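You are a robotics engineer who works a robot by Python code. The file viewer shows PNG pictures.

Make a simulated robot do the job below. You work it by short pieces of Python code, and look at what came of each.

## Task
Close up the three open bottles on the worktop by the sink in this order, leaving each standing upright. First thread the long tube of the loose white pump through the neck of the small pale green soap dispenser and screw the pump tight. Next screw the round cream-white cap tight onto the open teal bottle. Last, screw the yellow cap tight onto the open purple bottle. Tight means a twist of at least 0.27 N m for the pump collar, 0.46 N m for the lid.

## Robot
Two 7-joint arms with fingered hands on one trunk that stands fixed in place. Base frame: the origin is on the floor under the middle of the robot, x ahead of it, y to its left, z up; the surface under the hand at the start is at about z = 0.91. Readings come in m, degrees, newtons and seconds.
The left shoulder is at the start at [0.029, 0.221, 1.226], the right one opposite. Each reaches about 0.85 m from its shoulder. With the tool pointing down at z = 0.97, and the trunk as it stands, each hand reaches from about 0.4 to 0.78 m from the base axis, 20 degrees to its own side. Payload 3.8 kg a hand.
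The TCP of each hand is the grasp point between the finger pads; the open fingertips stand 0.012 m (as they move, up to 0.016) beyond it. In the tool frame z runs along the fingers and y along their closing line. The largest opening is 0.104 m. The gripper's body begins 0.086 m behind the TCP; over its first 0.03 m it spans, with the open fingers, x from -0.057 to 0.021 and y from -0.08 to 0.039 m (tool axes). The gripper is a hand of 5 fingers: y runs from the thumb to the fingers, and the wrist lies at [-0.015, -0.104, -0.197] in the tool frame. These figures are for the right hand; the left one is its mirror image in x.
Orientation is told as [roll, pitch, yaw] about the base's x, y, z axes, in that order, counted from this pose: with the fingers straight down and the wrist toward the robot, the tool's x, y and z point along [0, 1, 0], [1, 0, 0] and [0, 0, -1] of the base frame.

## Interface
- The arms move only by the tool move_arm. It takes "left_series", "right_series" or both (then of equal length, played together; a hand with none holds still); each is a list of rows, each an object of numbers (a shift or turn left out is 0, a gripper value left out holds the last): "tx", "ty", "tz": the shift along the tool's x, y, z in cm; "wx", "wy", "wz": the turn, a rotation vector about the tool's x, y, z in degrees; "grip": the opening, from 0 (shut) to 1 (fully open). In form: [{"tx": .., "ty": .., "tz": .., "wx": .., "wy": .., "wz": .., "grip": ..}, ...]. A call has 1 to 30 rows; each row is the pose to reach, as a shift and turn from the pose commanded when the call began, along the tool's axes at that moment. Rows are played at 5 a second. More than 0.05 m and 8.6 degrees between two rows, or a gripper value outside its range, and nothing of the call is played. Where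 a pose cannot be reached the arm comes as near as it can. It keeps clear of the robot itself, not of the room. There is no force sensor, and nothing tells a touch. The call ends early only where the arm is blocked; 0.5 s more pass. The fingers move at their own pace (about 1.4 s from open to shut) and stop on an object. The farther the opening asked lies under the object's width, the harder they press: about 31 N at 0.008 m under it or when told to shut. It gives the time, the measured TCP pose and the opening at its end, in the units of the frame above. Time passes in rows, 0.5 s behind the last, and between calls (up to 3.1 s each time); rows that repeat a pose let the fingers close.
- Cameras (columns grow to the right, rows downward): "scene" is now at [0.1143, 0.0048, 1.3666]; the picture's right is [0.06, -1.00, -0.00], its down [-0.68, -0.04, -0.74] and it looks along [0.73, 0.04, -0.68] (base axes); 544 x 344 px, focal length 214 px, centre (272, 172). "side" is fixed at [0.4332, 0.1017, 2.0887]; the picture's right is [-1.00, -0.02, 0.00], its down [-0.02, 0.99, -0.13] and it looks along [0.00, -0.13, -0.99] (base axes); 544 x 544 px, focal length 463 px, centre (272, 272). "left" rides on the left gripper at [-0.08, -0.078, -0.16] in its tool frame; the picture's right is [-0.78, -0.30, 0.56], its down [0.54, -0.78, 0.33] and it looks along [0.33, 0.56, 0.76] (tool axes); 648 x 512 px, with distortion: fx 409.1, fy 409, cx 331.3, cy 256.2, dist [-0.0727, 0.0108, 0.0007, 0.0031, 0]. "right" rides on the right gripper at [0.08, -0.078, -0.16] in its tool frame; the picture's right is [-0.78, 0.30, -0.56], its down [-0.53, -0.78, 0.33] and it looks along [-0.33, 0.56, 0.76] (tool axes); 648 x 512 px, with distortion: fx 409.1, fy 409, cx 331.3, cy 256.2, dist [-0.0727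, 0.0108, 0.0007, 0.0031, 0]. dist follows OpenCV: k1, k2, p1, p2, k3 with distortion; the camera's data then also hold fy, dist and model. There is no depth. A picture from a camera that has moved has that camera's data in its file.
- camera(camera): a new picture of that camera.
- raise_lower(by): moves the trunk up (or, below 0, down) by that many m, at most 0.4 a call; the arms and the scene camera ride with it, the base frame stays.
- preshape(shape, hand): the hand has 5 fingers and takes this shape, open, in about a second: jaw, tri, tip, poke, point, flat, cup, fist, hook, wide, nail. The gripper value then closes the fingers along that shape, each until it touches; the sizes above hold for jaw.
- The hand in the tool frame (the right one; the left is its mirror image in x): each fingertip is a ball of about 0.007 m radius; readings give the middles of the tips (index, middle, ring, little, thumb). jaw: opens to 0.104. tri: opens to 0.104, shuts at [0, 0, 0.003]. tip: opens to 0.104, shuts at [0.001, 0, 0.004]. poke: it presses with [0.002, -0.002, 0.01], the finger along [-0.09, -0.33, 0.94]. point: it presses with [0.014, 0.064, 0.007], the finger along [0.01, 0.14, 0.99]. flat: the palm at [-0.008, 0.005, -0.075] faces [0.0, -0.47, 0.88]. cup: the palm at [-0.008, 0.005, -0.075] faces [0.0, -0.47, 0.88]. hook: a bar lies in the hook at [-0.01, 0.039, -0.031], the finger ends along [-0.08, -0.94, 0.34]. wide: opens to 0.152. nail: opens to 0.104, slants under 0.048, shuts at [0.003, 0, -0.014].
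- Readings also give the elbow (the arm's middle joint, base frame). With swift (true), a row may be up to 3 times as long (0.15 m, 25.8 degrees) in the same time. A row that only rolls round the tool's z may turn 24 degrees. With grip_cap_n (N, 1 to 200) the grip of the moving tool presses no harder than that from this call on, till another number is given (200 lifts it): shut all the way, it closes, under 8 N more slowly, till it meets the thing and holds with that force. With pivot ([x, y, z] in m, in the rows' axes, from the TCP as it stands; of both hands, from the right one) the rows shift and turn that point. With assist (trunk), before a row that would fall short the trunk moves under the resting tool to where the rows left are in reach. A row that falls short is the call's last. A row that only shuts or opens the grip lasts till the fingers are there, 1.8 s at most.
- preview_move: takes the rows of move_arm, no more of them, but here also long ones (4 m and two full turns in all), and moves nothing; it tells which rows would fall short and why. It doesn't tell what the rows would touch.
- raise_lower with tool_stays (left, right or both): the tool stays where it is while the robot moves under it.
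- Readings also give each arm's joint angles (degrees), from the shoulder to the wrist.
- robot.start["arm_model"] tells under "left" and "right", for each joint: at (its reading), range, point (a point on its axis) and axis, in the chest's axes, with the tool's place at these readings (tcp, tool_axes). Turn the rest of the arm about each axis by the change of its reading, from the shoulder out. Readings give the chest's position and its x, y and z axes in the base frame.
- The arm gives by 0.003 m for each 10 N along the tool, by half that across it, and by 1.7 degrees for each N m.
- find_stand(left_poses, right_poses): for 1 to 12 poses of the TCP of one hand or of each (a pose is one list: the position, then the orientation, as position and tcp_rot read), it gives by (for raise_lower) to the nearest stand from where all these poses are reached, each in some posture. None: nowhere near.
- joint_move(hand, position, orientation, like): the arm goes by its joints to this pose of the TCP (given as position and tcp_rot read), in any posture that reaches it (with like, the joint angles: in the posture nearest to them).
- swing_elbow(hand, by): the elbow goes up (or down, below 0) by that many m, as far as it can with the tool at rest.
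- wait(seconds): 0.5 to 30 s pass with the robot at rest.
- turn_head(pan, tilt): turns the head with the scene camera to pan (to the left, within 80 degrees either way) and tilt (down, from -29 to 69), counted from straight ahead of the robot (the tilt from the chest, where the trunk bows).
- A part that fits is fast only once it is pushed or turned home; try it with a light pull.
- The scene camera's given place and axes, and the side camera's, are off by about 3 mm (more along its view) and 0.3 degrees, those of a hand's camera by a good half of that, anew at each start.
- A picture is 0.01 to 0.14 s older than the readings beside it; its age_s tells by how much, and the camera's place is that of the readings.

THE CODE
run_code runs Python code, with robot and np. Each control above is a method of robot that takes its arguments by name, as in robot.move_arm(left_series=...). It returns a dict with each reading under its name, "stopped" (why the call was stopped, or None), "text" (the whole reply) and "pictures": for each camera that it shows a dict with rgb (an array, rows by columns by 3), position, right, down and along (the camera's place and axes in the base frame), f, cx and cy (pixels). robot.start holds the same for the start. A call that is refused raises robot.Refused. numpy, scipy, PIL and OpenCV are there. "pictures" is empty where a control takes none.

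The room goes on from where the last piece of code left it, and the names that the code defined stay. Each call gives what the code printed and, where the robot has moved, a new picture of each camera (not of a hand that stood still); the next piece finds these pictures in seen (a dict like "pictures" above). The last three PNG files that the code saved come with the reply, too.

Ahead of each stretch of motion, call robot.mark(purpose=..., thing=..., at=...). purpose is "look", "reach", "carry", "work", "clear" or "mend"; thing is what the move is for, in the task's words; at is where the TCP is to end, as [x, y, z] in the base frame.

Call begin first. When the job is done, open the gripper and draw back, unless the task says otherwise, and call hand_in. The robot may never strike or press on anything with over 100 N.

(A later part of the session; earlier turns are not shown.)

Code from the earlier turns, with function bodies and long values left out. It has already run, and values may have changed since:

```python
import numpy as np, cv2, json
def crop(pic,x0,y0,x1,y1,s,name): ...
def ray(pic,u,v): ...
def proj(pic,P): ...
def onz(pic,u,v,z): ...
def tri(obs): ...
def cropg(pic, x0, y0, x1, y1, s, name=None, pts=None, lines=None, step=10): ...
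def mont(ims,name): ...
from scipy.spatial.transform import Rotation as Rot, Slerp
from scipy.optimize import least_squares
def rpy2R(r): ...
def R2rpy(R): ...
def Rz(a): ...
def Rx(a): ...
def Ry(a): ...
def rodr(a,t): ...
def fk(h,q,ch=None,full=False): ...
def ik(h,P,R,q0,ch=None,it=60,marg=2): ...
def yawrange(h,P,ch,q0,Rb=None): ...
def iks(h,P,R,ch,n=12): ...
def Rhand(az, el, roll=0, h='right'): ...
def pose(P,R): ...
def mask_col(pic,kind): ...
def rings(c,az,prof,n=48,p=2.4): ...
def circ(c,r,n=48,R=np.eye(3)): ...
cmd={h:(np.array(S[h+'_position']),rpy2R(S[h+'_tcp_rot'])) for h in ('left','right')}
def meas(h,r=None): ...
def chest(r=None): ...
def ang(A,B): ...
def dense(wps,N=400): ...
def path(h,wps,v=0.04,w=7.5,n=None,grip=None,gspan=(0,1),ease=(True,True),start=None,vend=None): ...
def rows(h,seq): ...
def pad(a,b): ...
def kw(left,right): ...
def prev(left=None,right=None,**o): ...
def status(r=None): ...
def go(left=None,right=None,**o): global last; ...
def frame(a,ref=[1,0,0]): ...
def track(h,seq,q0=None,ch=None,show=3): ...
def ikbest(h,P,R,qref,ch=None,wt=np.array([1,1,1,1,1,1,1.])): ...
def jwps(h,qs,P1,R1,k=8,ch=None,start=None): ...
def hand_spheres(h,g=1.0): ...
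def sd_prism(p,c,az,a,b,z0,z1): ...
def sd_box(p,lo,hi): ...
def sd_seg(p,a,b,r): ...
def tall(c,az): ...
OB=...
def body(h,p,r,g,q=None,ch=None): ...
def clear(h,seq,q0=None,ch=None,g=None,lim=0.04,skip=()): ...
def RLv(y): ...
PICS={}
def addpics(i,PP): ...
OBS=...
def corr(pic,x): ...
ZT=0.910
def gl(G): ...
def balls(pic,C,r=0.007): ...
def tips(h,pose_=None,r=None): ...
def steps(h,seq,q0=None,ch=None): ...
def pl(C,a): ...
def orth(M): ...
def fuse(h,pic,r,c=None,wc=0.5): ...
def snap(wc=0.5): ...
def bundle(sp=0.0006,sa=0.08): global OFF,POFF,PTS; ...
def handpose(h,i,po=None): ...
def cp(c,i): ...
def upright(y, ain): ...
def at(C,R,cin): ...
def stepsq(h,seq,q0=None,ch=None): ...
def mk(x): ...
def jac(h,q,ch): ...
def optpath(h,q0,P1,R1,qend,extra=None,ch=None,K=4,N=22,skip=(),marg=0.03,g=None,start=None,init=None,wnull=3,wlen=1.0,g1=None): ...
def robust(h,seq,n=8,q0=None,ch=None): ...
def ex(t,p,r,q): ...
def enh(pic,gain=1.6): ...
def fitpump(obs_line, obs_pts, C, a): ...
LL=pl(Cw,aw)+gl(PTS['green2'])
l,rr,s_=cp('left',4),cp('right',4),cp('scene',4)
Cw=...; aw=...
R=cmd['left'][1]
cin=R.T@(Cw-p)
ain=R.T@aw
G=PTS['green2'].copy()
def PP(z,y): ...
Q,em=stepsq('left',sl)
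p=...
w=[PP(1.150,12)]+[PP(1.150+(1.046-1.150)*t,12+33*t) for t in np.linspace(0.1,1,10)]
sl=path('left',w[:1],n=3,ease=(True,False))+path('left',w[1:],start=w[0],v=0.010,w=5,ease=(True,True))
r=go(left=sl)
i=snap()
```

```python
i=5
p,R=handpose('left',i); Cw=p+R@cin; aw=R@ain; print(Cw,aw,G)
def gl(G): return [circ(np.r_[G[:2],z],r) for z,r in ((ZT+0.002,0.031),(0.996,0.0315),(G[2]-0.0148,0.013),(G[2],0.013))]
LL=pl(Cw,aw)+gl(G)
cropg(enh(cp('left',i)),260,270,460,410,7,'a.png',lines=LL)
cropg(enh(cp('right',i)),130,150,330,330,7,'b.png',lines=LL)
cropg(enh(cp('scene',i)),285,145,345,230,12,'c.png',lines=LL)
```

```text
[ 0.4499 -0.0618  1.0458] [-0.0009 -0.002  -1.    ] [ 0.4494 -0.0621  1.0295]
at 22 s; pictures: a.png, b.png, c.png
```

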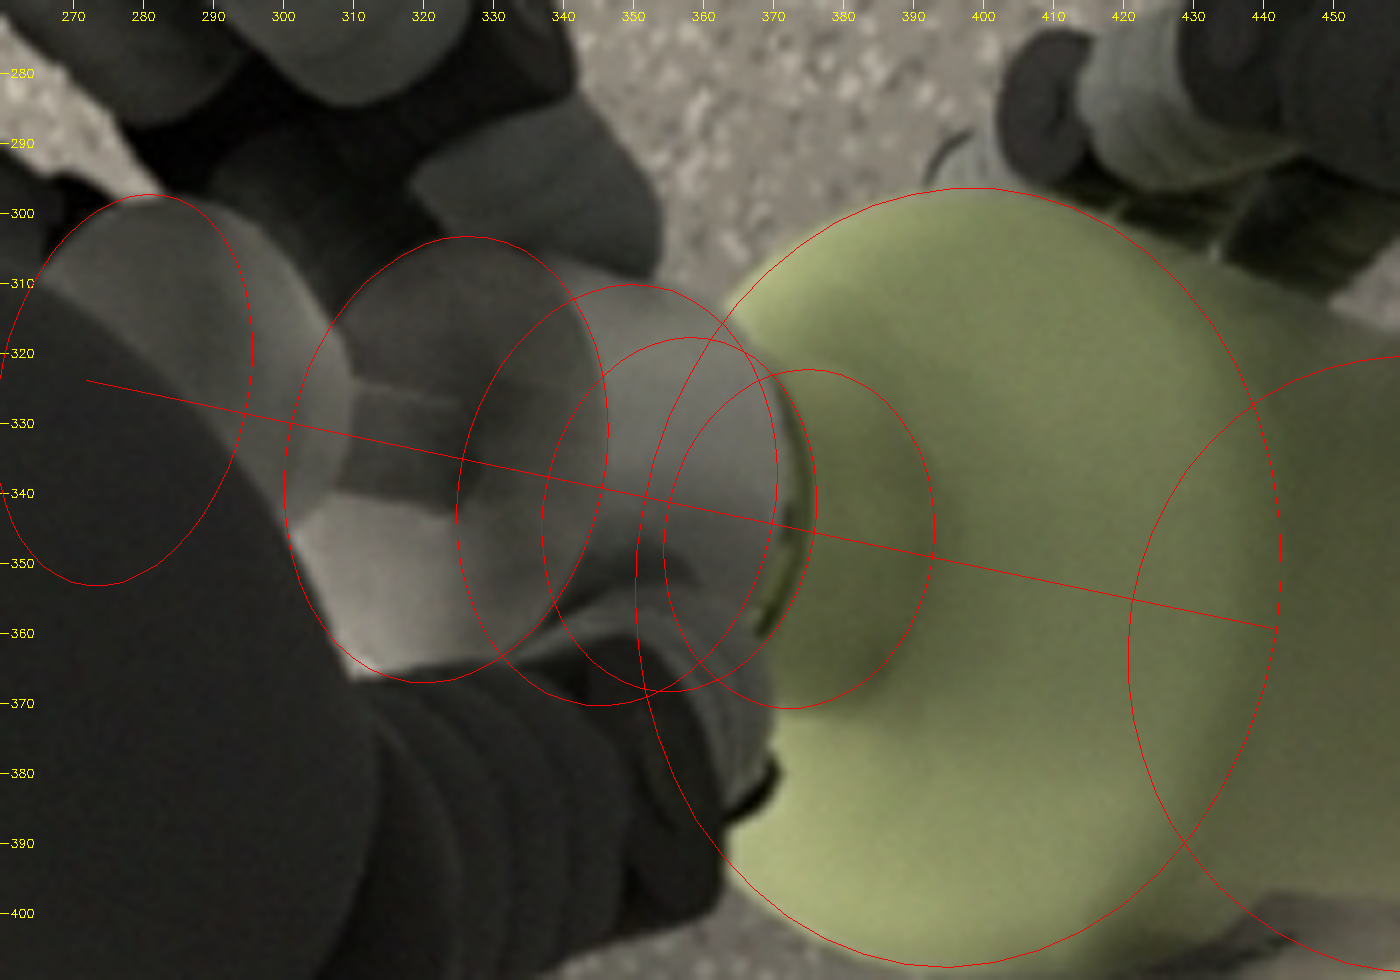

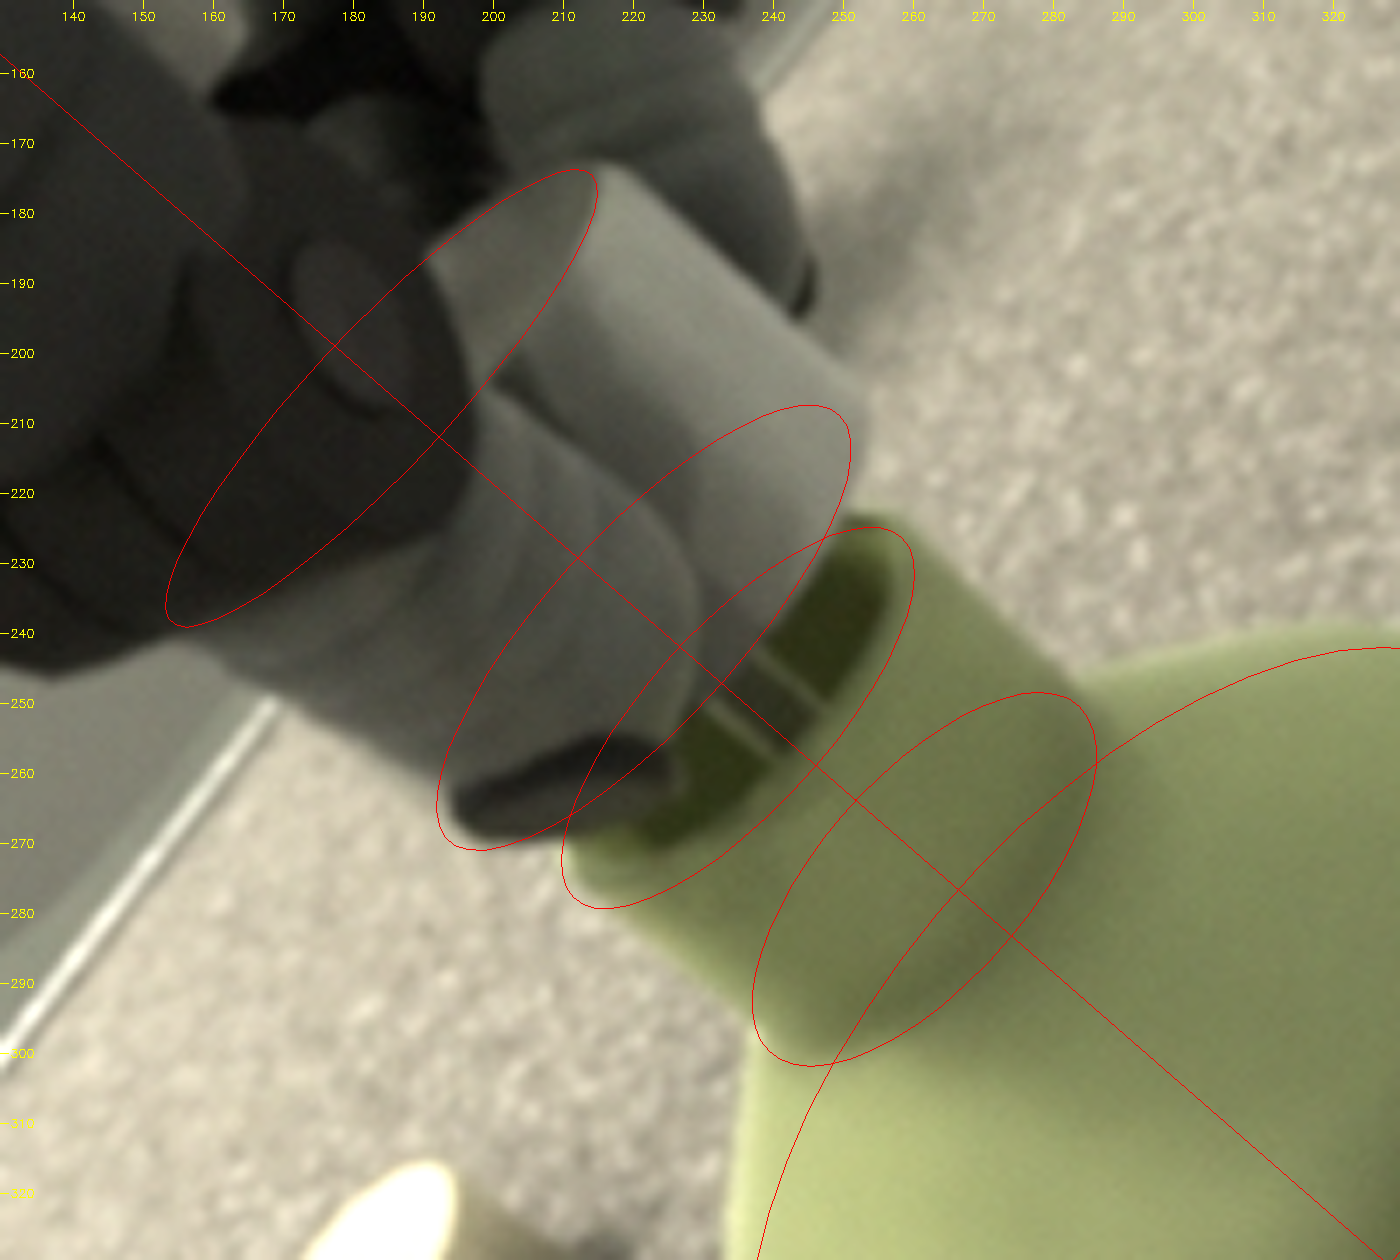

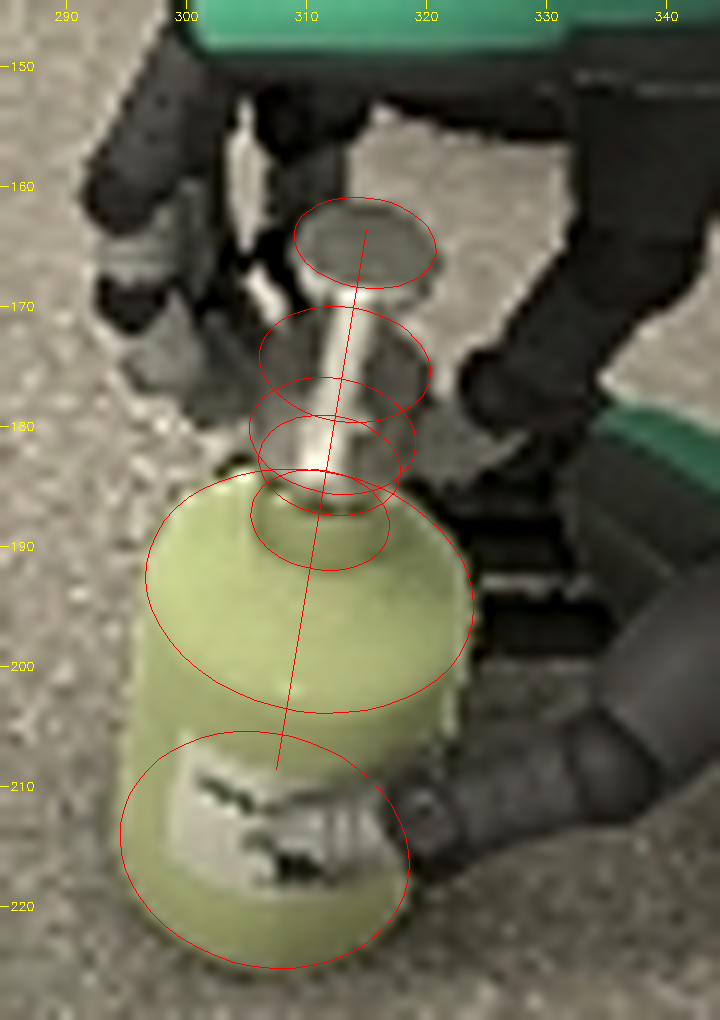

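```python
G[:2]+=[-0.0002,-0.0001]
sl=[(*PP(z,45),None) for z in (1.0435,1.039,1.0345,1.031,1.028,1.026,1.0255)]
robot.mark(purpose='carry',thing='pump collar onto the neck of the green soap dispenser',at=sl[-1][0].tolist())
r=go(left=sl); print(r['left_fingertips'])
i=snap()
Cw=np.r_[G[:2],1.0255]
LL=pl(Cw,np.array([0,0,-1.]))+gl(G)
cropg(enh(cp('left',i)),260,270,460,410,7,'a.png',lines=LL)
cropg(enh(cp('right',i)),130,150,330,330,7,'b.png',lines=LL)
```

```text
t 24.2 stopped None chest [-0.0125, -0.0005, 1.2339] [0.9981, 0.0, -0.0618]
left [ 0.4504 -0.0687  1.033 ] [8.1, -1.7, 44.6] open 0.0223 err mm [-1.6 -0.8  3.4] deg [-0.25  0.01 -0.27] q [101.9, -5.5, -99.2, 78.6, 73.0, -110.9, 121.6] elbow [0.3135, 0.1623, 1.2696]
right [ 0.449  -0.0574  0.9679] [74.1, -0.3, 13.9] open 0.0554 err mm [ 0.2  0.2 -1.1] deg [ 0.17 -0.27 -0.1 ] q [13.0, 41.0, -24.4, 103.5, -72.1, 41.5, -169.8] elbow [0.0922, -0.4041, 1.0111]
left joints allow a turn about the tool's z of: [200.0, -40.0]
[[-0.0058, 0.0156, 0.0042], [0.0112, 0.0218, 0.0038], [0.0282, 0.0134, 0.0009], [0.0427, 0.0147, -0.0118], [0.0005, -0.0185, 0.0037]]
snap 6 {'left': array([-0.2, -0.3,  1.6]), 'right': array([-0.1,  0.6, -0.4])}
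at 24 s; pictures: scene, left, side, a.png, b.png
```

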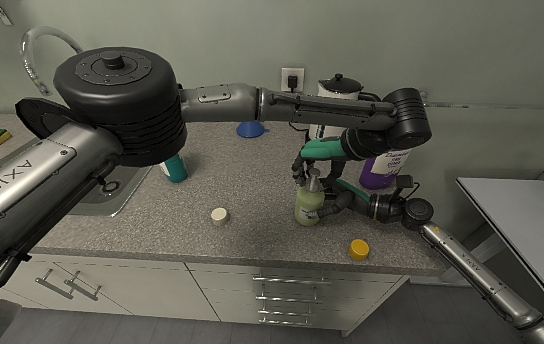

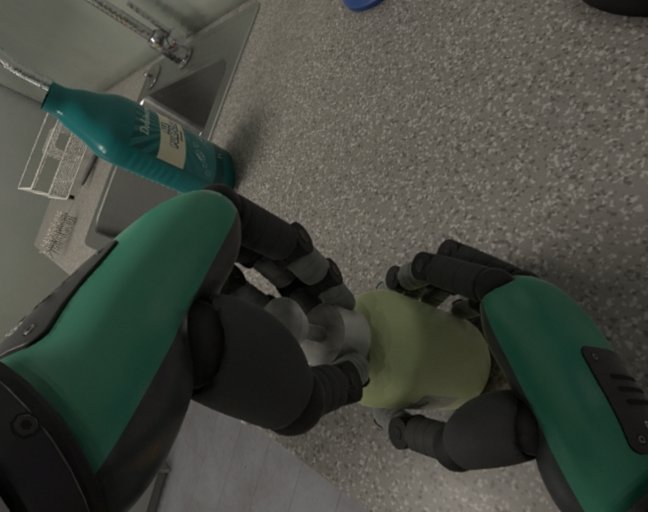

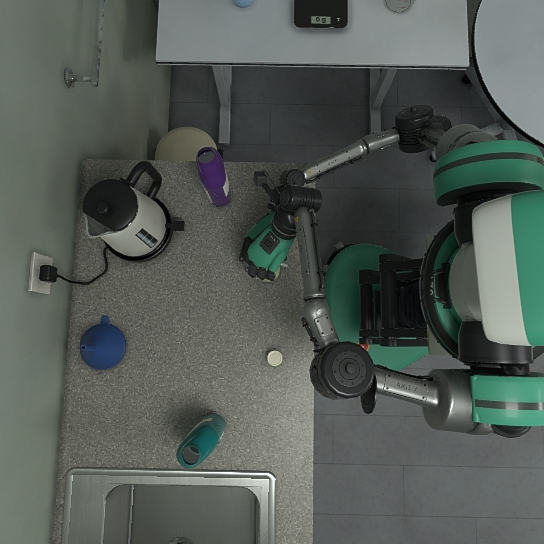

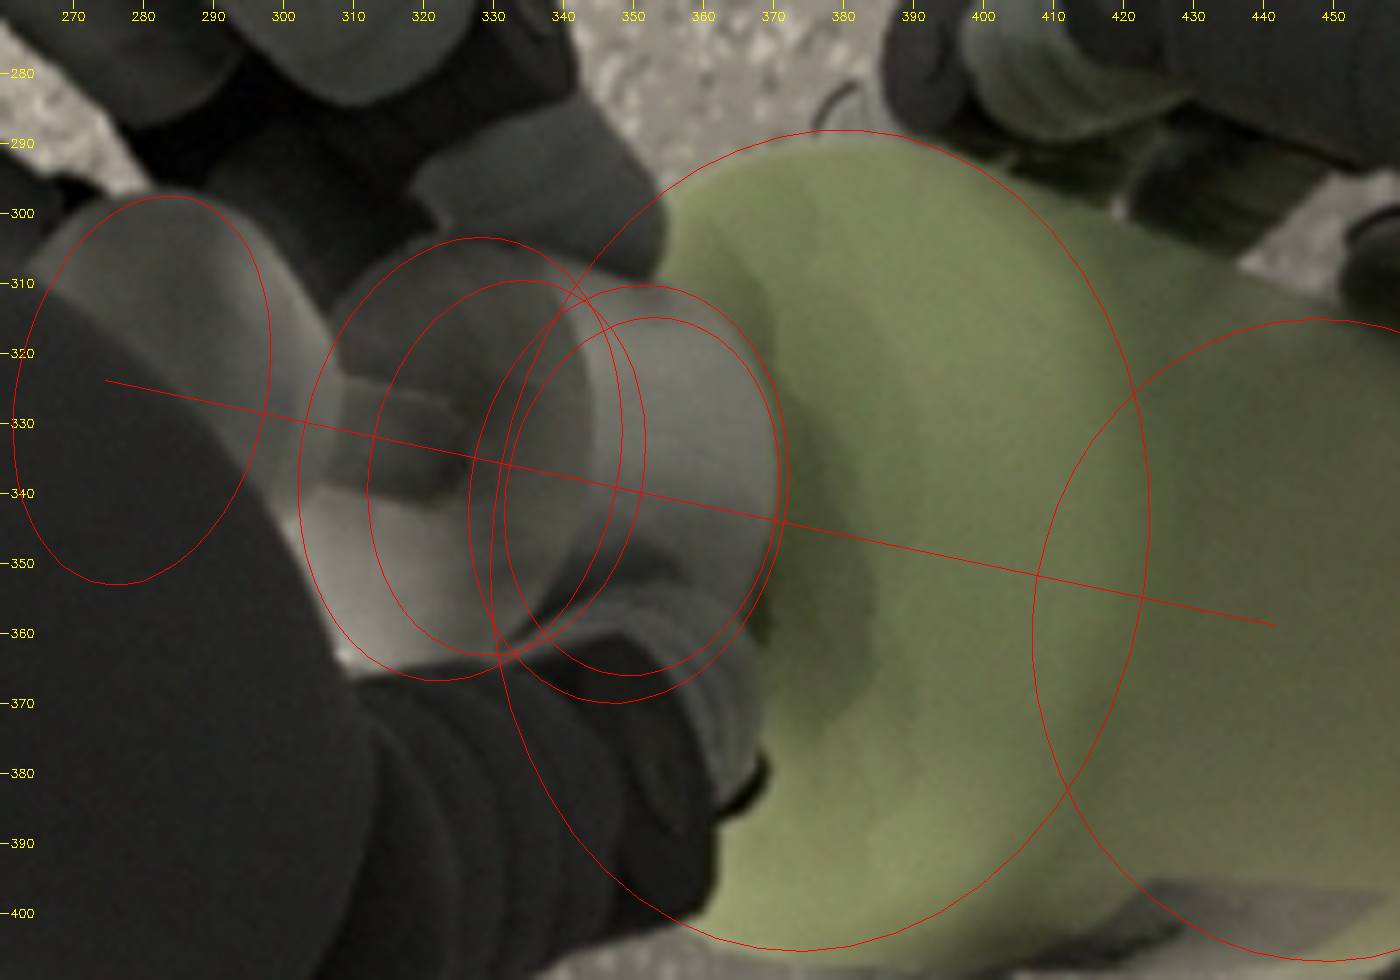

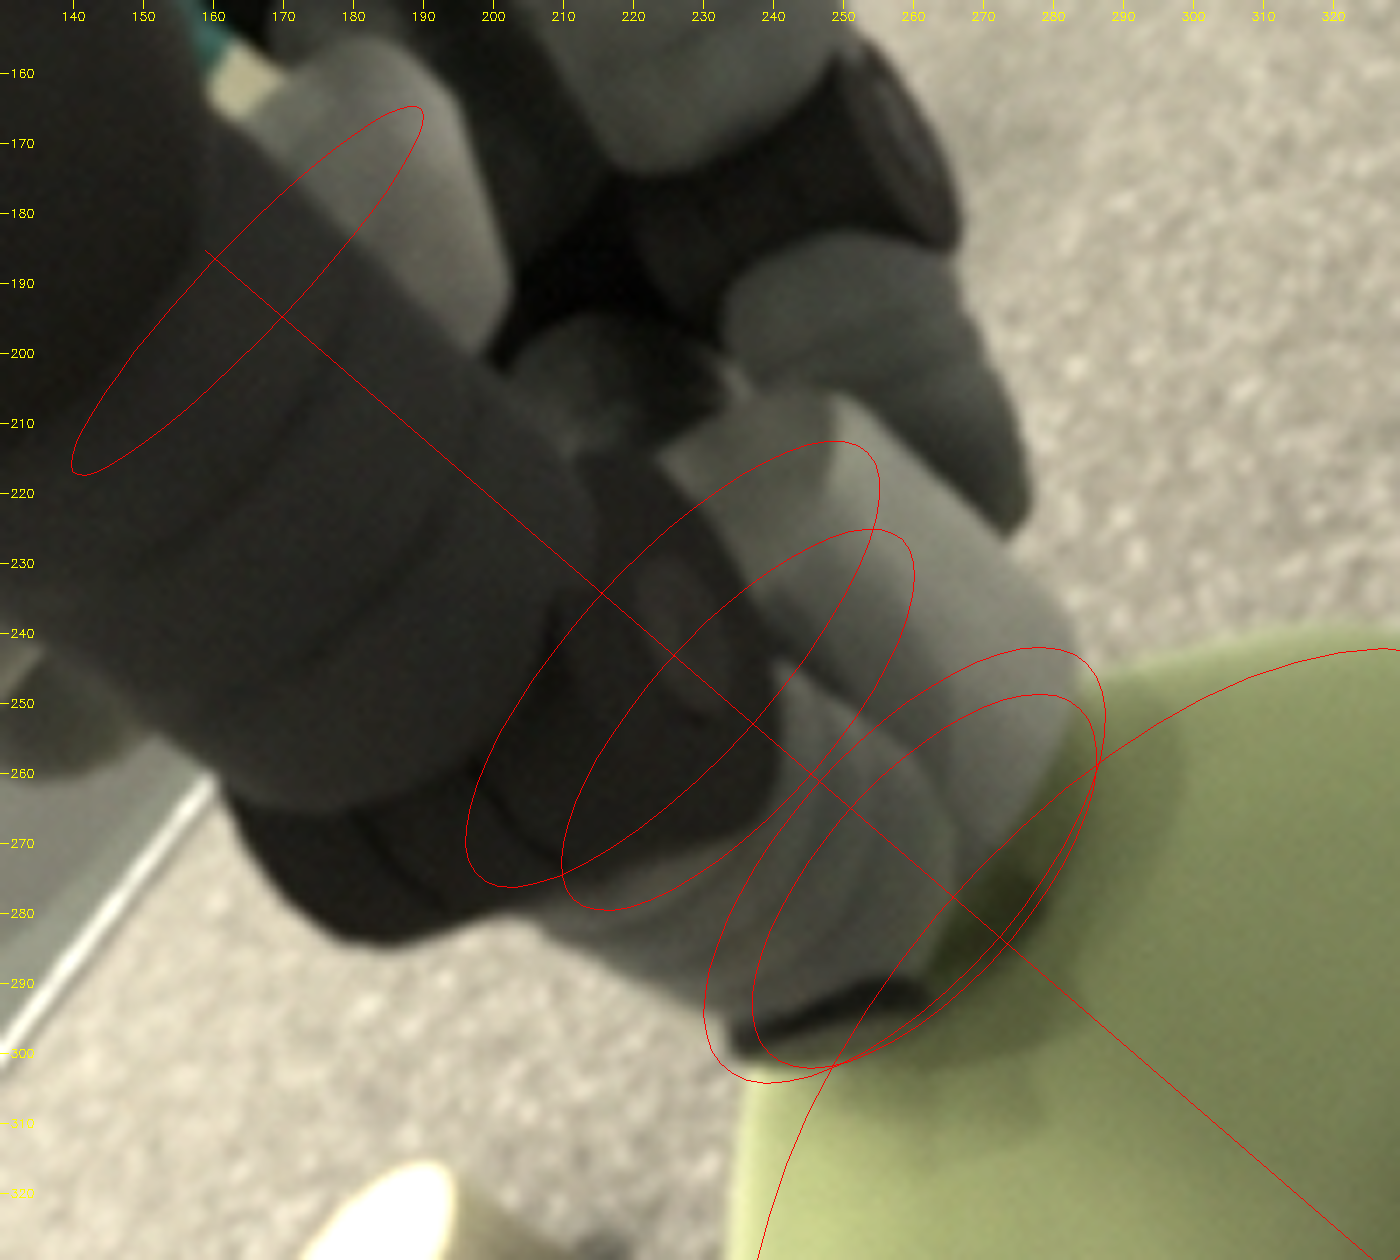

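```python
def prof(total,step=8.3,nmax=30):
    n=int(np.ceil(abs(total)/step+2)); n=max(n,4); assert n<=nmax
    v=np.minimum(1,np.minimum((np.arange(n)+0.6)/2.2,(n-np.arange(n)-0.4)/2.2)); return np.cumsum(v)/v.sum()
u=prof(205)
sl=[(*PP(1.0265-0.0018*t,45-205*t),None) for t in u]
Q,em=stepsq('left',sl); print(len(sl),np.abs(np.diff(Q,axis=0)).max(1).round(0),em,Q[-1].round(0))
OB['green']=lambda p: np.minimum(sd_prism(p,G,0,0.032,0.032,ZT,1.0),sd_prism(p,G,0,0.014,0.014,ZT,1.03))
OB.pop('pump',None)
clear('left',sl,skip=('green',),lim=0.1)
r=prev(left=sl)
assert 'every row is in reach' in r['text']
robot.mark(purpose='work',thing='screw the pump collar clockwise on the green soap dispenser',at=sl[-1][0].tolist())
r=go(left=sl); print(r['left_fingertips'])
i=snap()
LL=pl(np.r_[G[:2],1.0275],np.array([0,0,-1.]))+gl(G)
cropg(enh(cp('left',i)),240,270,460,410,6,'a.png')
cropg(enh(cp('right',i)),110,130,330,330,6,'b.png',lines=LL)
cropg(enh(cp('scene',i)),285,145,345,230,10,'c.png',lines=LL)
```

```text
27 [ 1.  4.  5.  5.  5.  6.  6.  6.  7.  8.  9. 10. 11. 13. 15. 16. 16. 14.
 13. 11. 10.  9.  8.  8.  8.  6.  2.] 0.00012057808761232088 [  91.    8.  -87.   59.  126.  -96. -109.]
left clearances {'purple': (0.097, 0, 'cam')} q end [  91.    8.  -87.   59.  126.  -96. -109.]
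left hand would fall short: row 23, 24, 25, 26, 27 (row 23: joint 2, 6, 7 at its end (1 is at the shoulder); short by 0.002 m and 95.0 degrees; another posture of the arm reaches the last pose; with assist the robot looks for a place from which the rows are in reach)
left fingertips at the last pose, as now bent (base frame): [[0.432, -0.056, 1.025], [0.432, -0.074, 1.028], [0.446, -0.086, 1.034], [0.449, -0.099, 1.048], [0.466, -0.05, 1.026]]
Traceback (most recent call last):
  File "code38", line 12, in <module>
    assert 'every row is in reach' in r['text']
           ^^^^^^^^^^^^^^^^^^^^^^^^^^^^^^^^^^^^
AssertionError
at 24 s; pictures: scene, side
```

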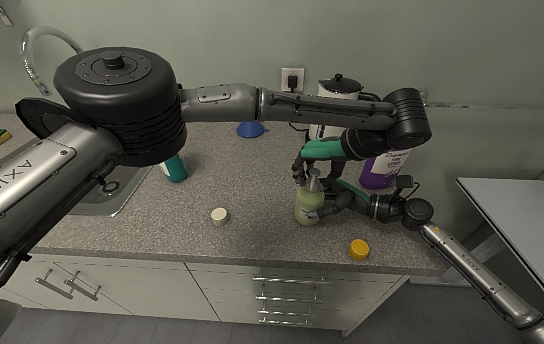

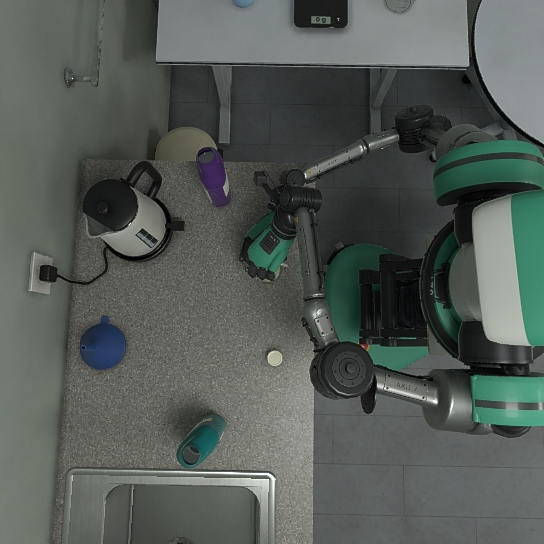

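```python
def rows(h,seq):
    P,R=cmd[h]; o=[]; wp=np.zeros(3)
    for p,r,g in seq:
        t=R.T@(p-P)*100; w=Rot.from_matrix(R.T@r).as_rotvec(degrees=True); n=np.linalg.norm(w)
        if n>90:
            w2=w*(n-360)/n
            if np.linalg.norm(w2-wp)<np.linalg.norm(w-wp): w=w2
        wp=w
        d=dict(tx=t[0],ty=t[1],tz=t[2],wx=w[0],wy=w[1],wz=w[2])
        if g is not None: d['grip']=g
        o.append({k:round(float(x),4) for k,x in d.items()})
    return o
u=prof(205,7.4)
sl=[(*PP(1.0265-0.0018*t,45-205*t),None) for t in u]
r=prev(left=sl)
assert 'every row is in reach' in r['text']
robot.mark(purpose='work',thing='screw the pump collar clockwise on the green soap dispenser',at=sl[-1][0].tolist())
r=go(left=sl); print(r['left_fingertips'])
i=snap()
LL=pl(np.r_[G[:2],1.0275],np.array([0,0,-1.]))+gl(G)
cropg(enh(cp('left',i)),240,270,460,410,6,'a.png')
cropg(enh(cp('right',i)),110,130,330,330,6,'b.png',lines=LL)
cropg(enh(cp('scene',i)),285,145,345,230,10,'c.png',lines=LL)
```

```text
every row is in reach
left fingertips at the last pose, as now bent (base frame): [[0.432, -0.056, 1.025], [0.432, -0.074, 1.028], [0.446, -0.086, 1.034], [0.449, -0.099, 1.048], [0.466, -0.05, 1.026]]
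t 30.5 stopped None chest [-0.0114, -0.0001, 1.2307] [0.9979, 0.0, -0.065]
left [ 0.45   -0.0546  1.0301] [8.7, -2.4, -160.1] open 0.0233 err mm [1.  1.3 1.3] deg [-0.58  0.34  0.05] q [91.2, 8.3, -86.3, 59.7, 126.2, -96.5, -108.7] elbow [0.3234, 0.235, 1.216]
right [ 0.4487 -0.0574  0.9679] [74.3, -0.2, 13.9] open 0.0549 err mm [-0.1  0.2 -1.1] deg [ 0.34 -0.12 -0.1 ] q [13.1, 41.5, -24.3, 104.4, -72.3, 41.2, -169.0] elbow [0.0923, -0.4064, 1.0095]
left joints allow a turn about the tool's z of: [70.0, -260.0]
[[-0.0057, 0.0163, 0.0025], [0.0112, 0.0218, 0.0038], [0.0282, 0.0134, 0.0009], [0.0427, 0.0147, -0.0118], [-0.0001, -0.0174, 0.0015]]
snap 7 {'left': array([-0.1,  0.2,  0.5]), 'right': array([-0.5,  0.4, -0. ])}
at 30 s; pictures: scene, left, side, a.png, b.png, c.png
```

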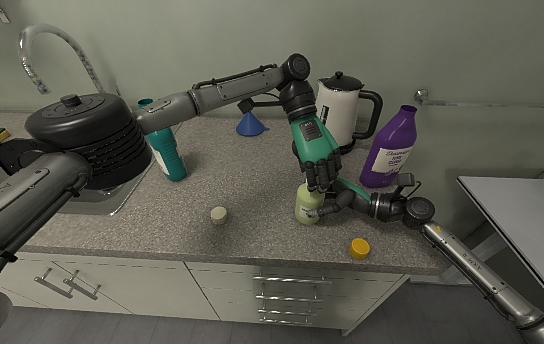

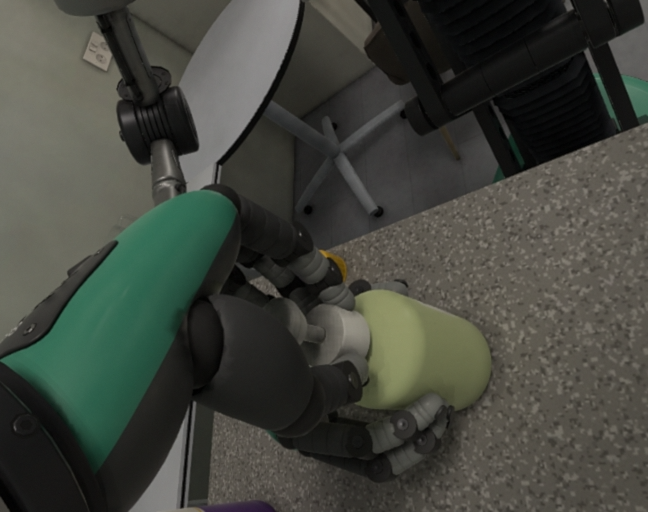

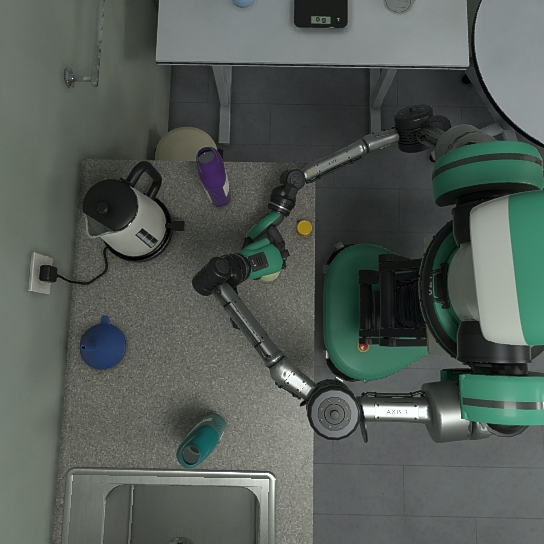

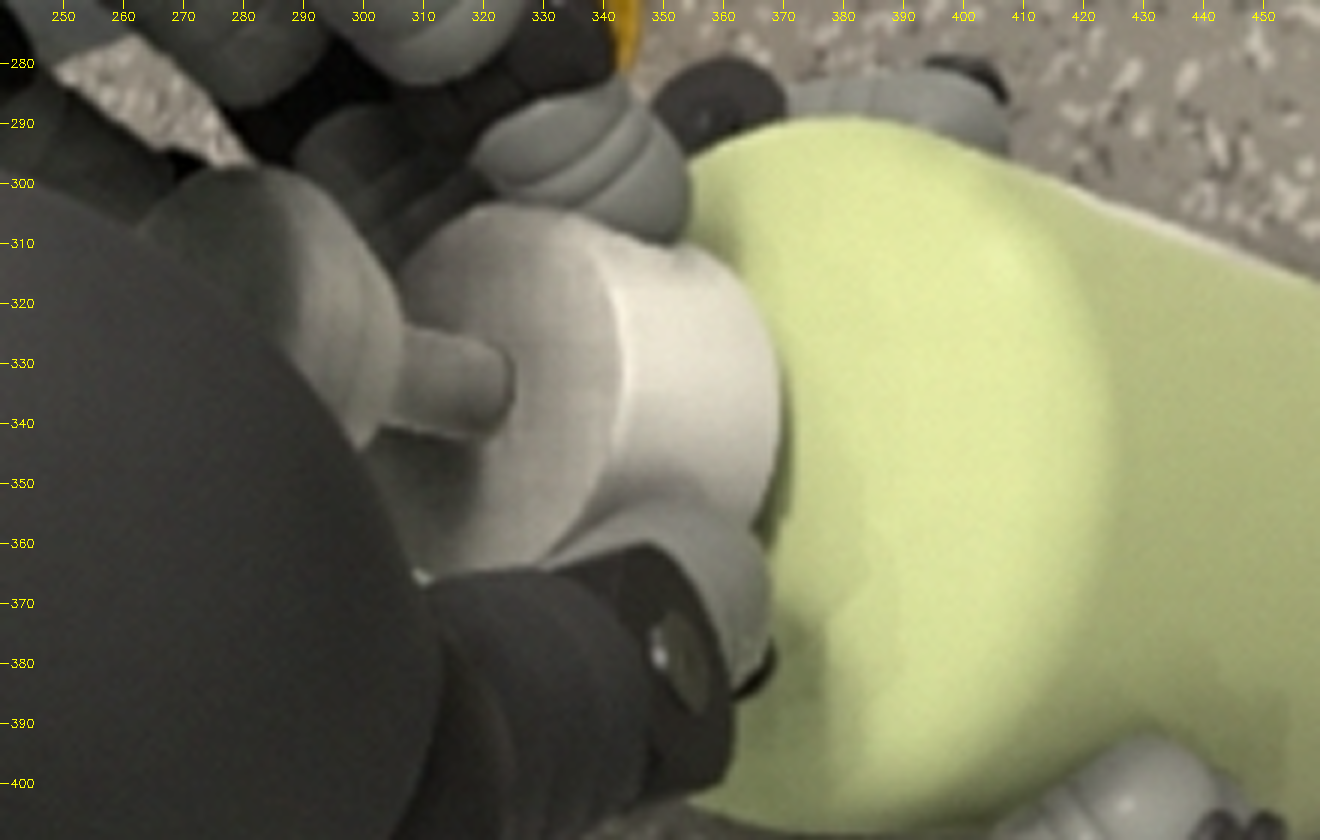

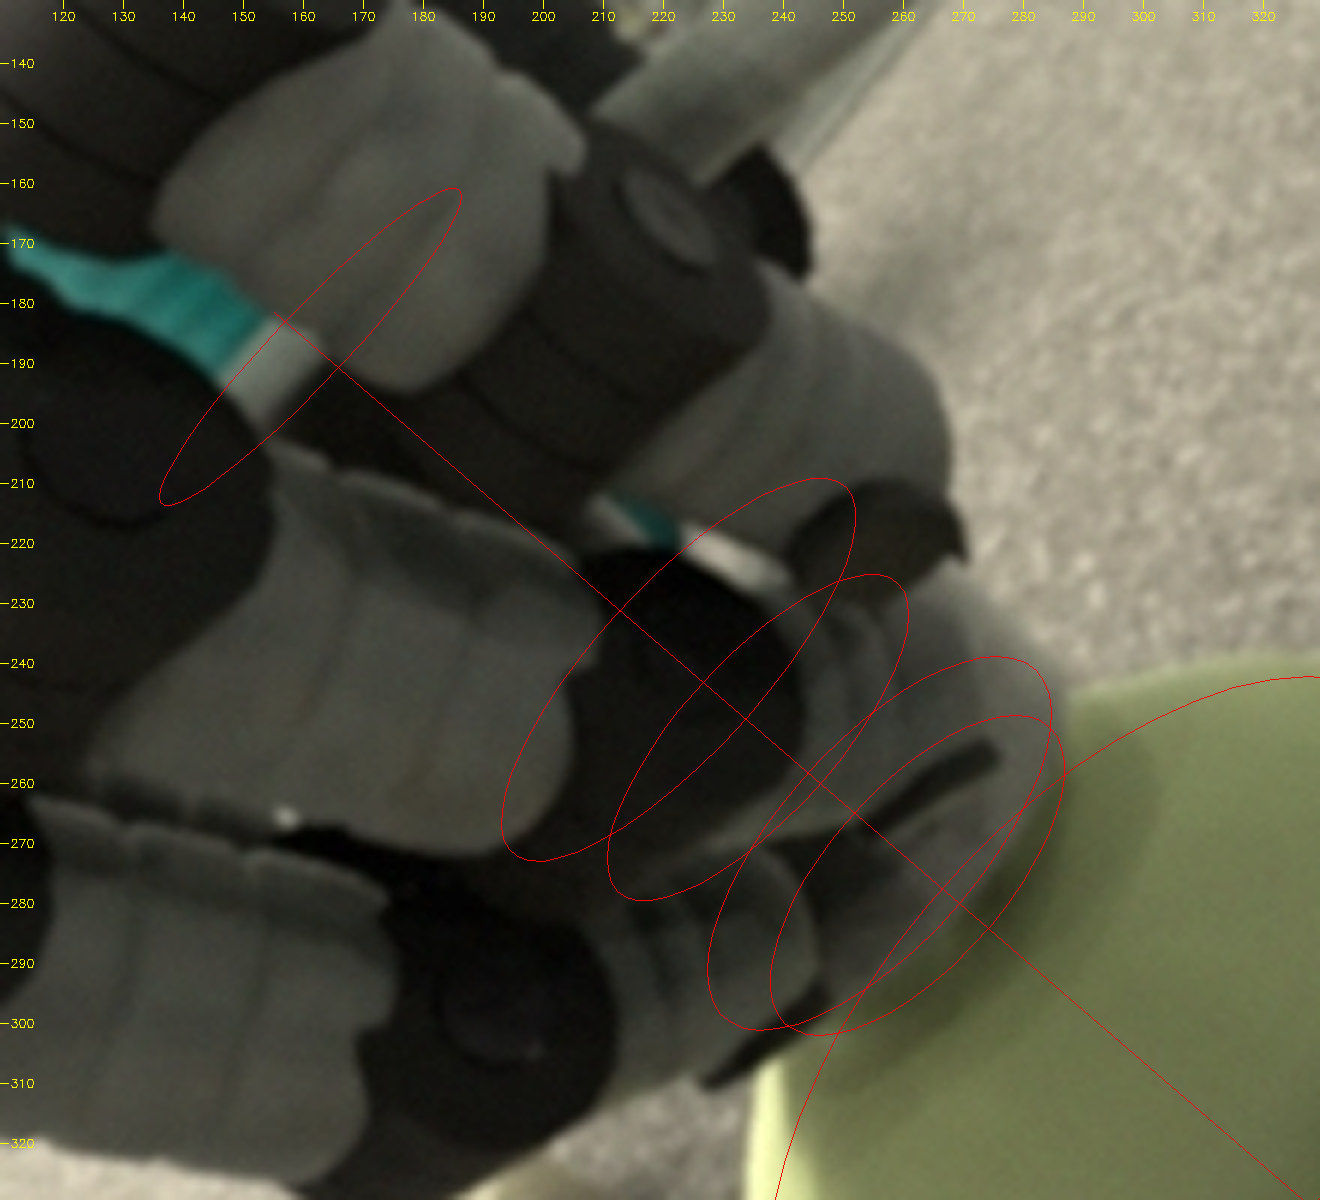

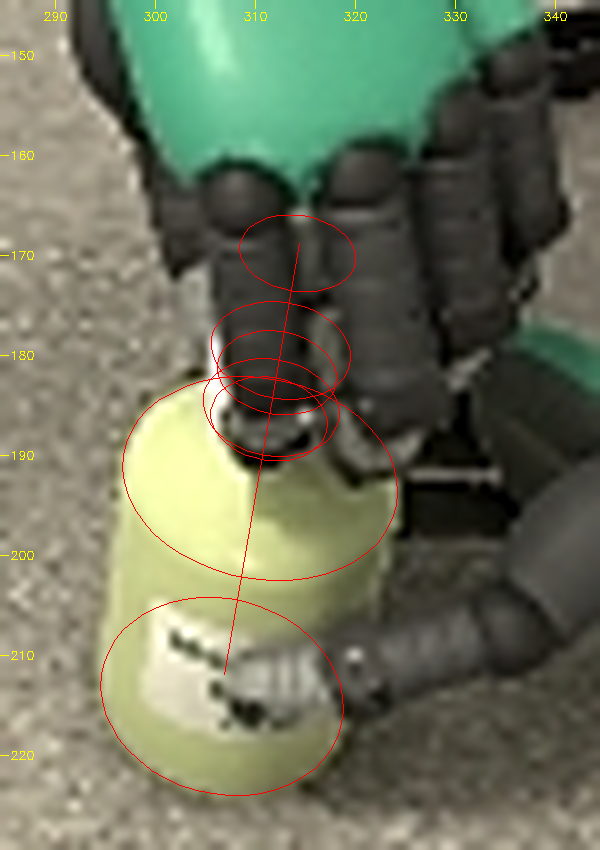

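```python
mont([cropg(enh(PICS[('right',7)]),120,40,340,240,4),cropg(enh(PICS[('side',7)]),225,225,305,300,10)],'a.png')
def nozzle_pts(az,zc):
    d=np.array([np.cos(np.radians(az)),np.sin(np.radians(az)),0]); b=np.r_[G[:2],zc]
    return np.array([b+[0,0,0.034],b+d*0.033+[0,0,0.033],b+d*0.046+[0,0,0.027]])
def set_pump(az,zc):
    n=nozzle_pts(az,zc)
    OB['pump']=lambda p: np.min([sd_seg(p,n[0],n[1],0.005),sd_seg(p,n[1],n[2],0.005),sd_prism(p,G,0,0.0125,0.0125,zc+0.022,zc+0.040)],0)
mont([cropg(enh(cp('right',7)),120,40,340,240,4,lines=[nozzle_pts(-22,1.0275)]),cropg(enh(cp('scene',5)),285,145,345,200,10,lines=[nozzle_pts(183,1.046)])],'b.png')
set_pump(-22,1.0275)
def sm(x): x=np.clip(x,0,1); return x*x*(3-2*x)
u=prof(205,8.2); zc=1.0270
sl=[(*cmd['left'],0.6)]+[(*PP(zc+0.053*sm(205*t/70)*(1-sm((205*t-158)/60)),-160+205*t),None) for t in u]
zl=sl[-1][0][2]-PP(zc,45)[0][2]
sl+=[(*PP(zc+zl*0.3,45),None),(*PP(zc,45),None)]
print(len(sl),zl)
for k in range(0,len(sl),2):
    w,rad,nm=body('left',sl[k][0],sl[k][1],0.6); d=OB['pump'](w)-rad; print(k,round(sl[k][0][2],3),round(d.min(),3),nm[d.argmin()])
Q,em=stepsq('left',sl); print(np.abs(np.diff(Q,axis=0)).max(1).round(0),em,Q[-1].round(0))
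r=prev(left=sl)
```

```text
31 0.006386009259259362
0 1.029 0.021 thumb
2 1.033 0.021 thumb
4 1.045 0.017 tip
6 1.063 0.016 tip
8 1.078 0.018 tip
10 1.084 0.021 tip
12 1.084 0.02 tip
14 1.084 0.015 tip
16 1.084 0.011 tip
18 1.084 0.01 tip
20 1.084 0.008 tip
22 1.082 0.006 tip
24 1.066 0.002 tip
26 1.046 0.016 fing
28 1.037 0.02 tip
30 1.031 0.021 thumb
[ 0.  2.  6.  8.  8.  8.  9.  9. 10. 11. 12. 13. 14. 14. 14. 12. 11.  9.
  8.  7.  7.  6.  6.  6.  5.  5.  5.  4.  1.  0.  0.] 0.00018585359380374208 [ 115.   -9. -113.   79.   90.  -99.  124.]
Traceback (most recent call last):
  File "code40", line 20, in <module>
    r=prev(left=sl)
  File "code9", line 59, in prev
    r=robot.preview_move(**kw(left,right),**o); print(r['text']); return r
Refused: the rows must be a list of 1 to 30 entries
at 30 s; pictures: a.png, b.png
```

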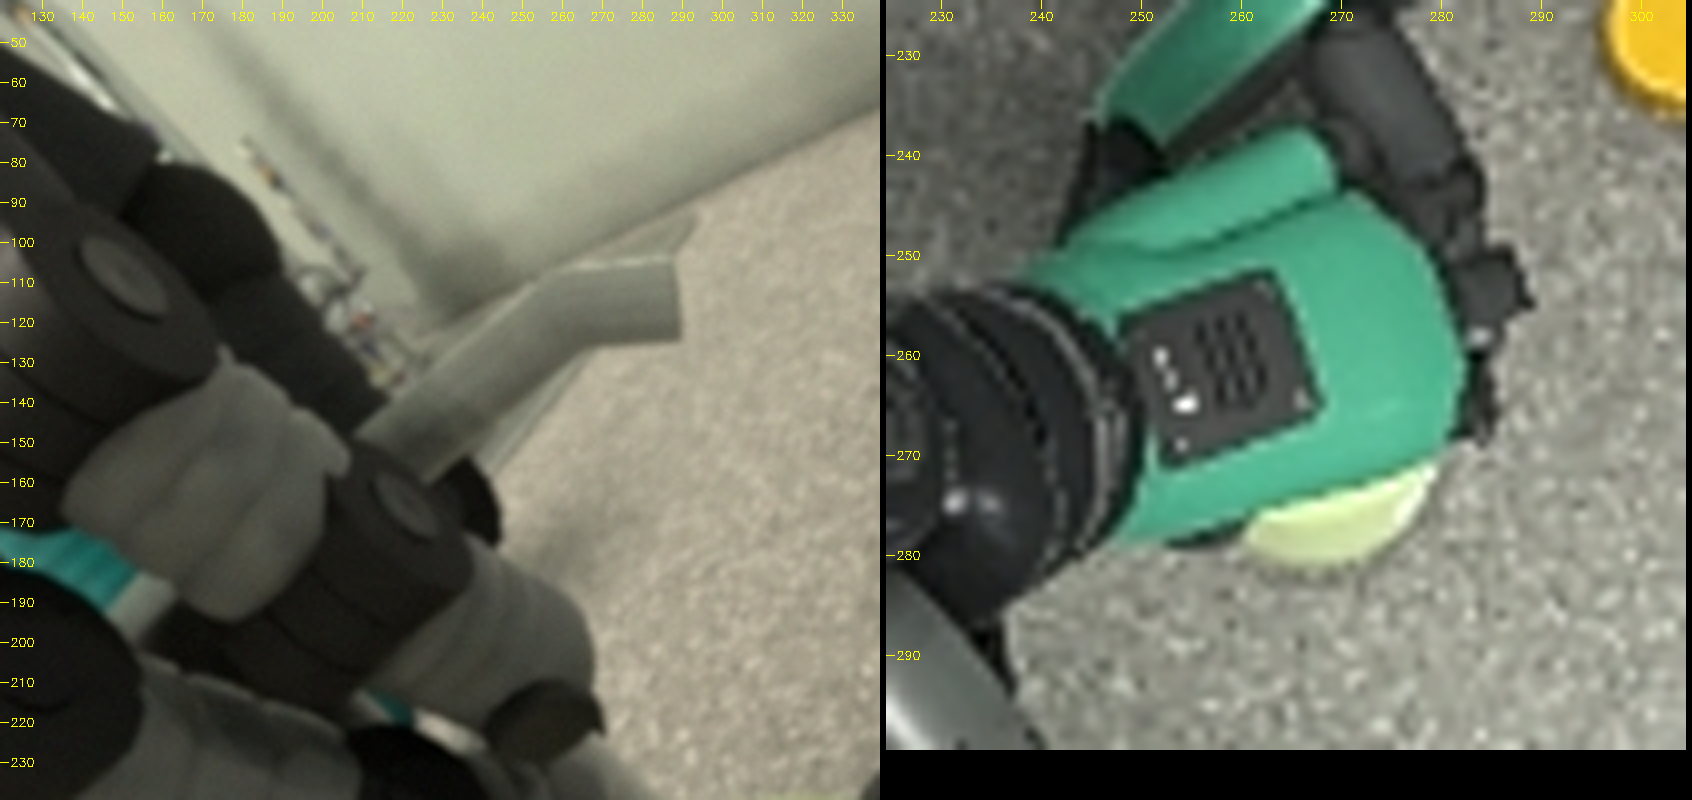

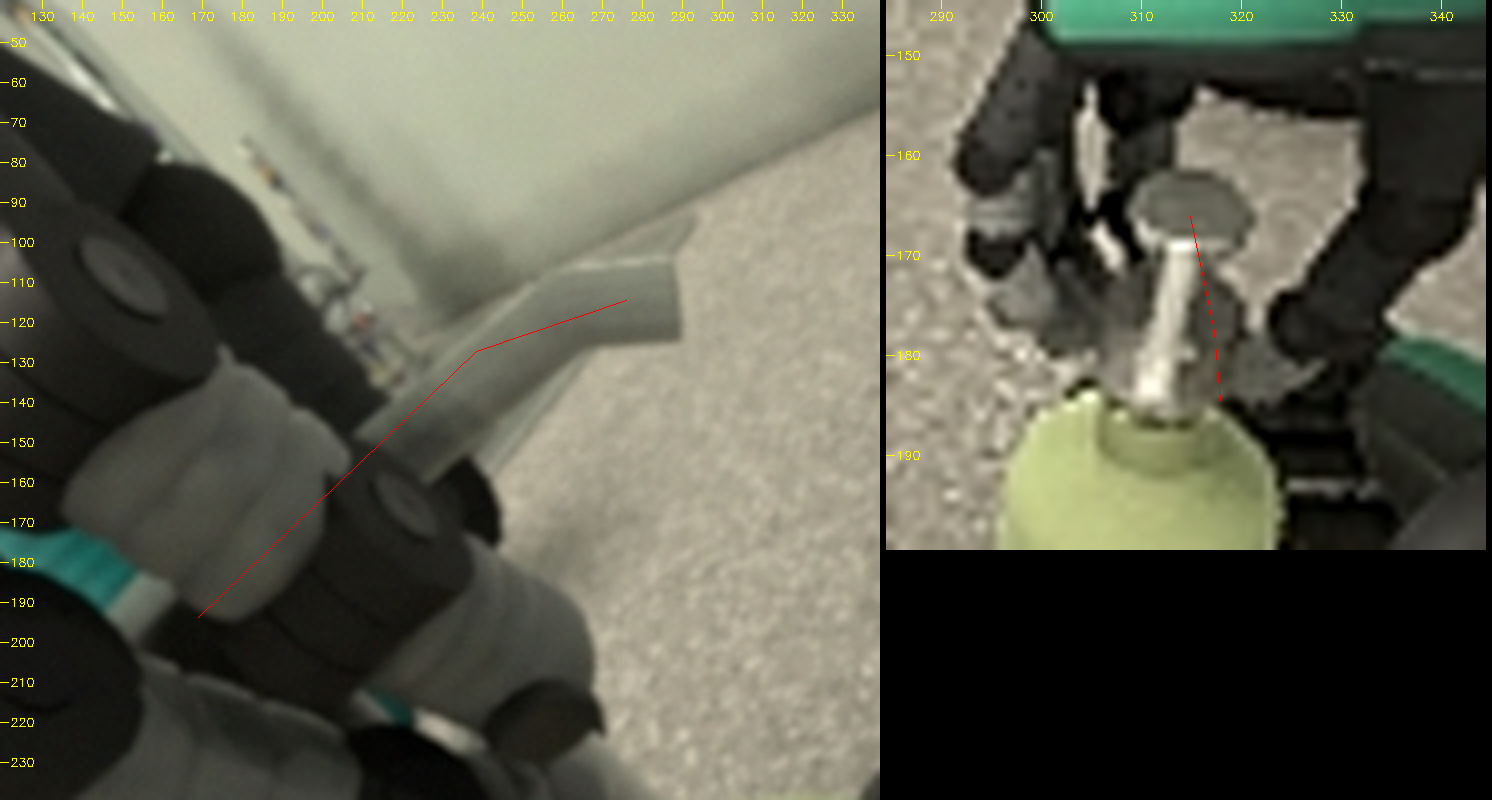

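```python
set_pump(-33,1.0275)
n=26; v=np.ones(n); v[0]=0.45; v[1]=0.85; v[-2]=0.8; v[-1]=0.35; u=np.cumsum(v)/v.sum(); print(205/v.sum())
zs=[0.058*sm(205*t/62)*(1-0.62*sm((205*t-162)/50)) for t in u]
sl=[(*cmd['left'],0.68)]+[(*PP(zc+z,-160+205*t),None) for t,z in zip(u,zs)]
sl+=[(*PP(zc+zs[-1]*f,45),None) for f in (0.52,0.16,0)]
print(len(sl),[round(float((OB['pump'](w)-rad).min()),3) for w,rad,nm in [body('left',p,r,0.68) for p,r,g in sl]])
r=prev(left=sl)
assert 'every row is in reach' in r['text']
robot.mark(purpose='work',thing='wind the hand back for a second turn of the pump collar',at=sl[-1][0].tolist())
r=go(left=sl); print(r['left_fingertips'])
i=snap()
LL=pl(np.r_[G[:2],1.0275],np.array([0,0,-1.]))+gl(G)+[nozzle_pts(-33,1.0275)]
cropg(enh(cp('left',i)),220,200,460,440,5,'a.png',lines=LL)
cropg(enh(cp('right',i)),110,80,330,330,5,'b.png',lines=LL)
cropg(enh(cp('scene',i)),285,145,345,230,10,'c.png',lines=LL)
```

```text
8.38445807770961
30 [0.023, 0.024, 0.024, 0.021, 0.02, 0.02, 0.022, 0.025, 0.027, 0.027, 0.026, 0.023, 0.02, 0.018, 0.016, 0.016, 0.016, 0.014, 0.014, 0.014, 0.016, 0.016, 0.015, 0.016, 0.02, 0.02, 0.02, 0.021, 0.024, 0.024]
every row is in reach
left fingertips at the last pose, as now bent (base frame): [[0.467, -0.06, 1.029], [0.46, -0.044, 1.03], [0.442, -0.039, 1.037], [0.433, -0.028, 1.051], [0.439, -0.08, 1.03]]
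t 38.2 stopped None chest [-0.0106, 0.0002, 1.2313] [0.998, 0.0, -0.0637]
left [ 0.4513 -0.0677  1.0323] [8.4, -1.7, 44.8] open 0.0685 err mm [-0.7  0.2  1.2] deg [-0.04  0.22 -0.06] q [101.3, -5.5, -98.2, 78.6, 72.0, -112.0, 121.3] elbow [0.3109, 0.1663, 1.2628]
right [ 0.4463 -0.0574  0.9679] [74.3, -0.1, 14.0] open 0.0549 err mm [-2.5  0.2 -1.1] deg [ 0.32 -0.02  0.  ] q [13.1, 41.3, -24.4, 104.0, -72.2, 41.3, -169.2] elbow [0.0904, -0.4041, 1.0097]
left joints allow a turn about the tool's z of: [200.0, -40.0]
[[-0.0049, 0.0424, 0.0035], [0.0105, 0.0431, 0.0047], [0.0275, 0.0434, 0.001], [0.0419, 0.0425, -0.0125], [0.0004, -0.043, 0.0032]]
snap 8 {'left': array([-0.3, -0.3,  0.3]), 'right': array([-1. ,  0.7,  0. ])}
at 38 s; pictures: scene, left, side, a.png, b.png, c.png
```

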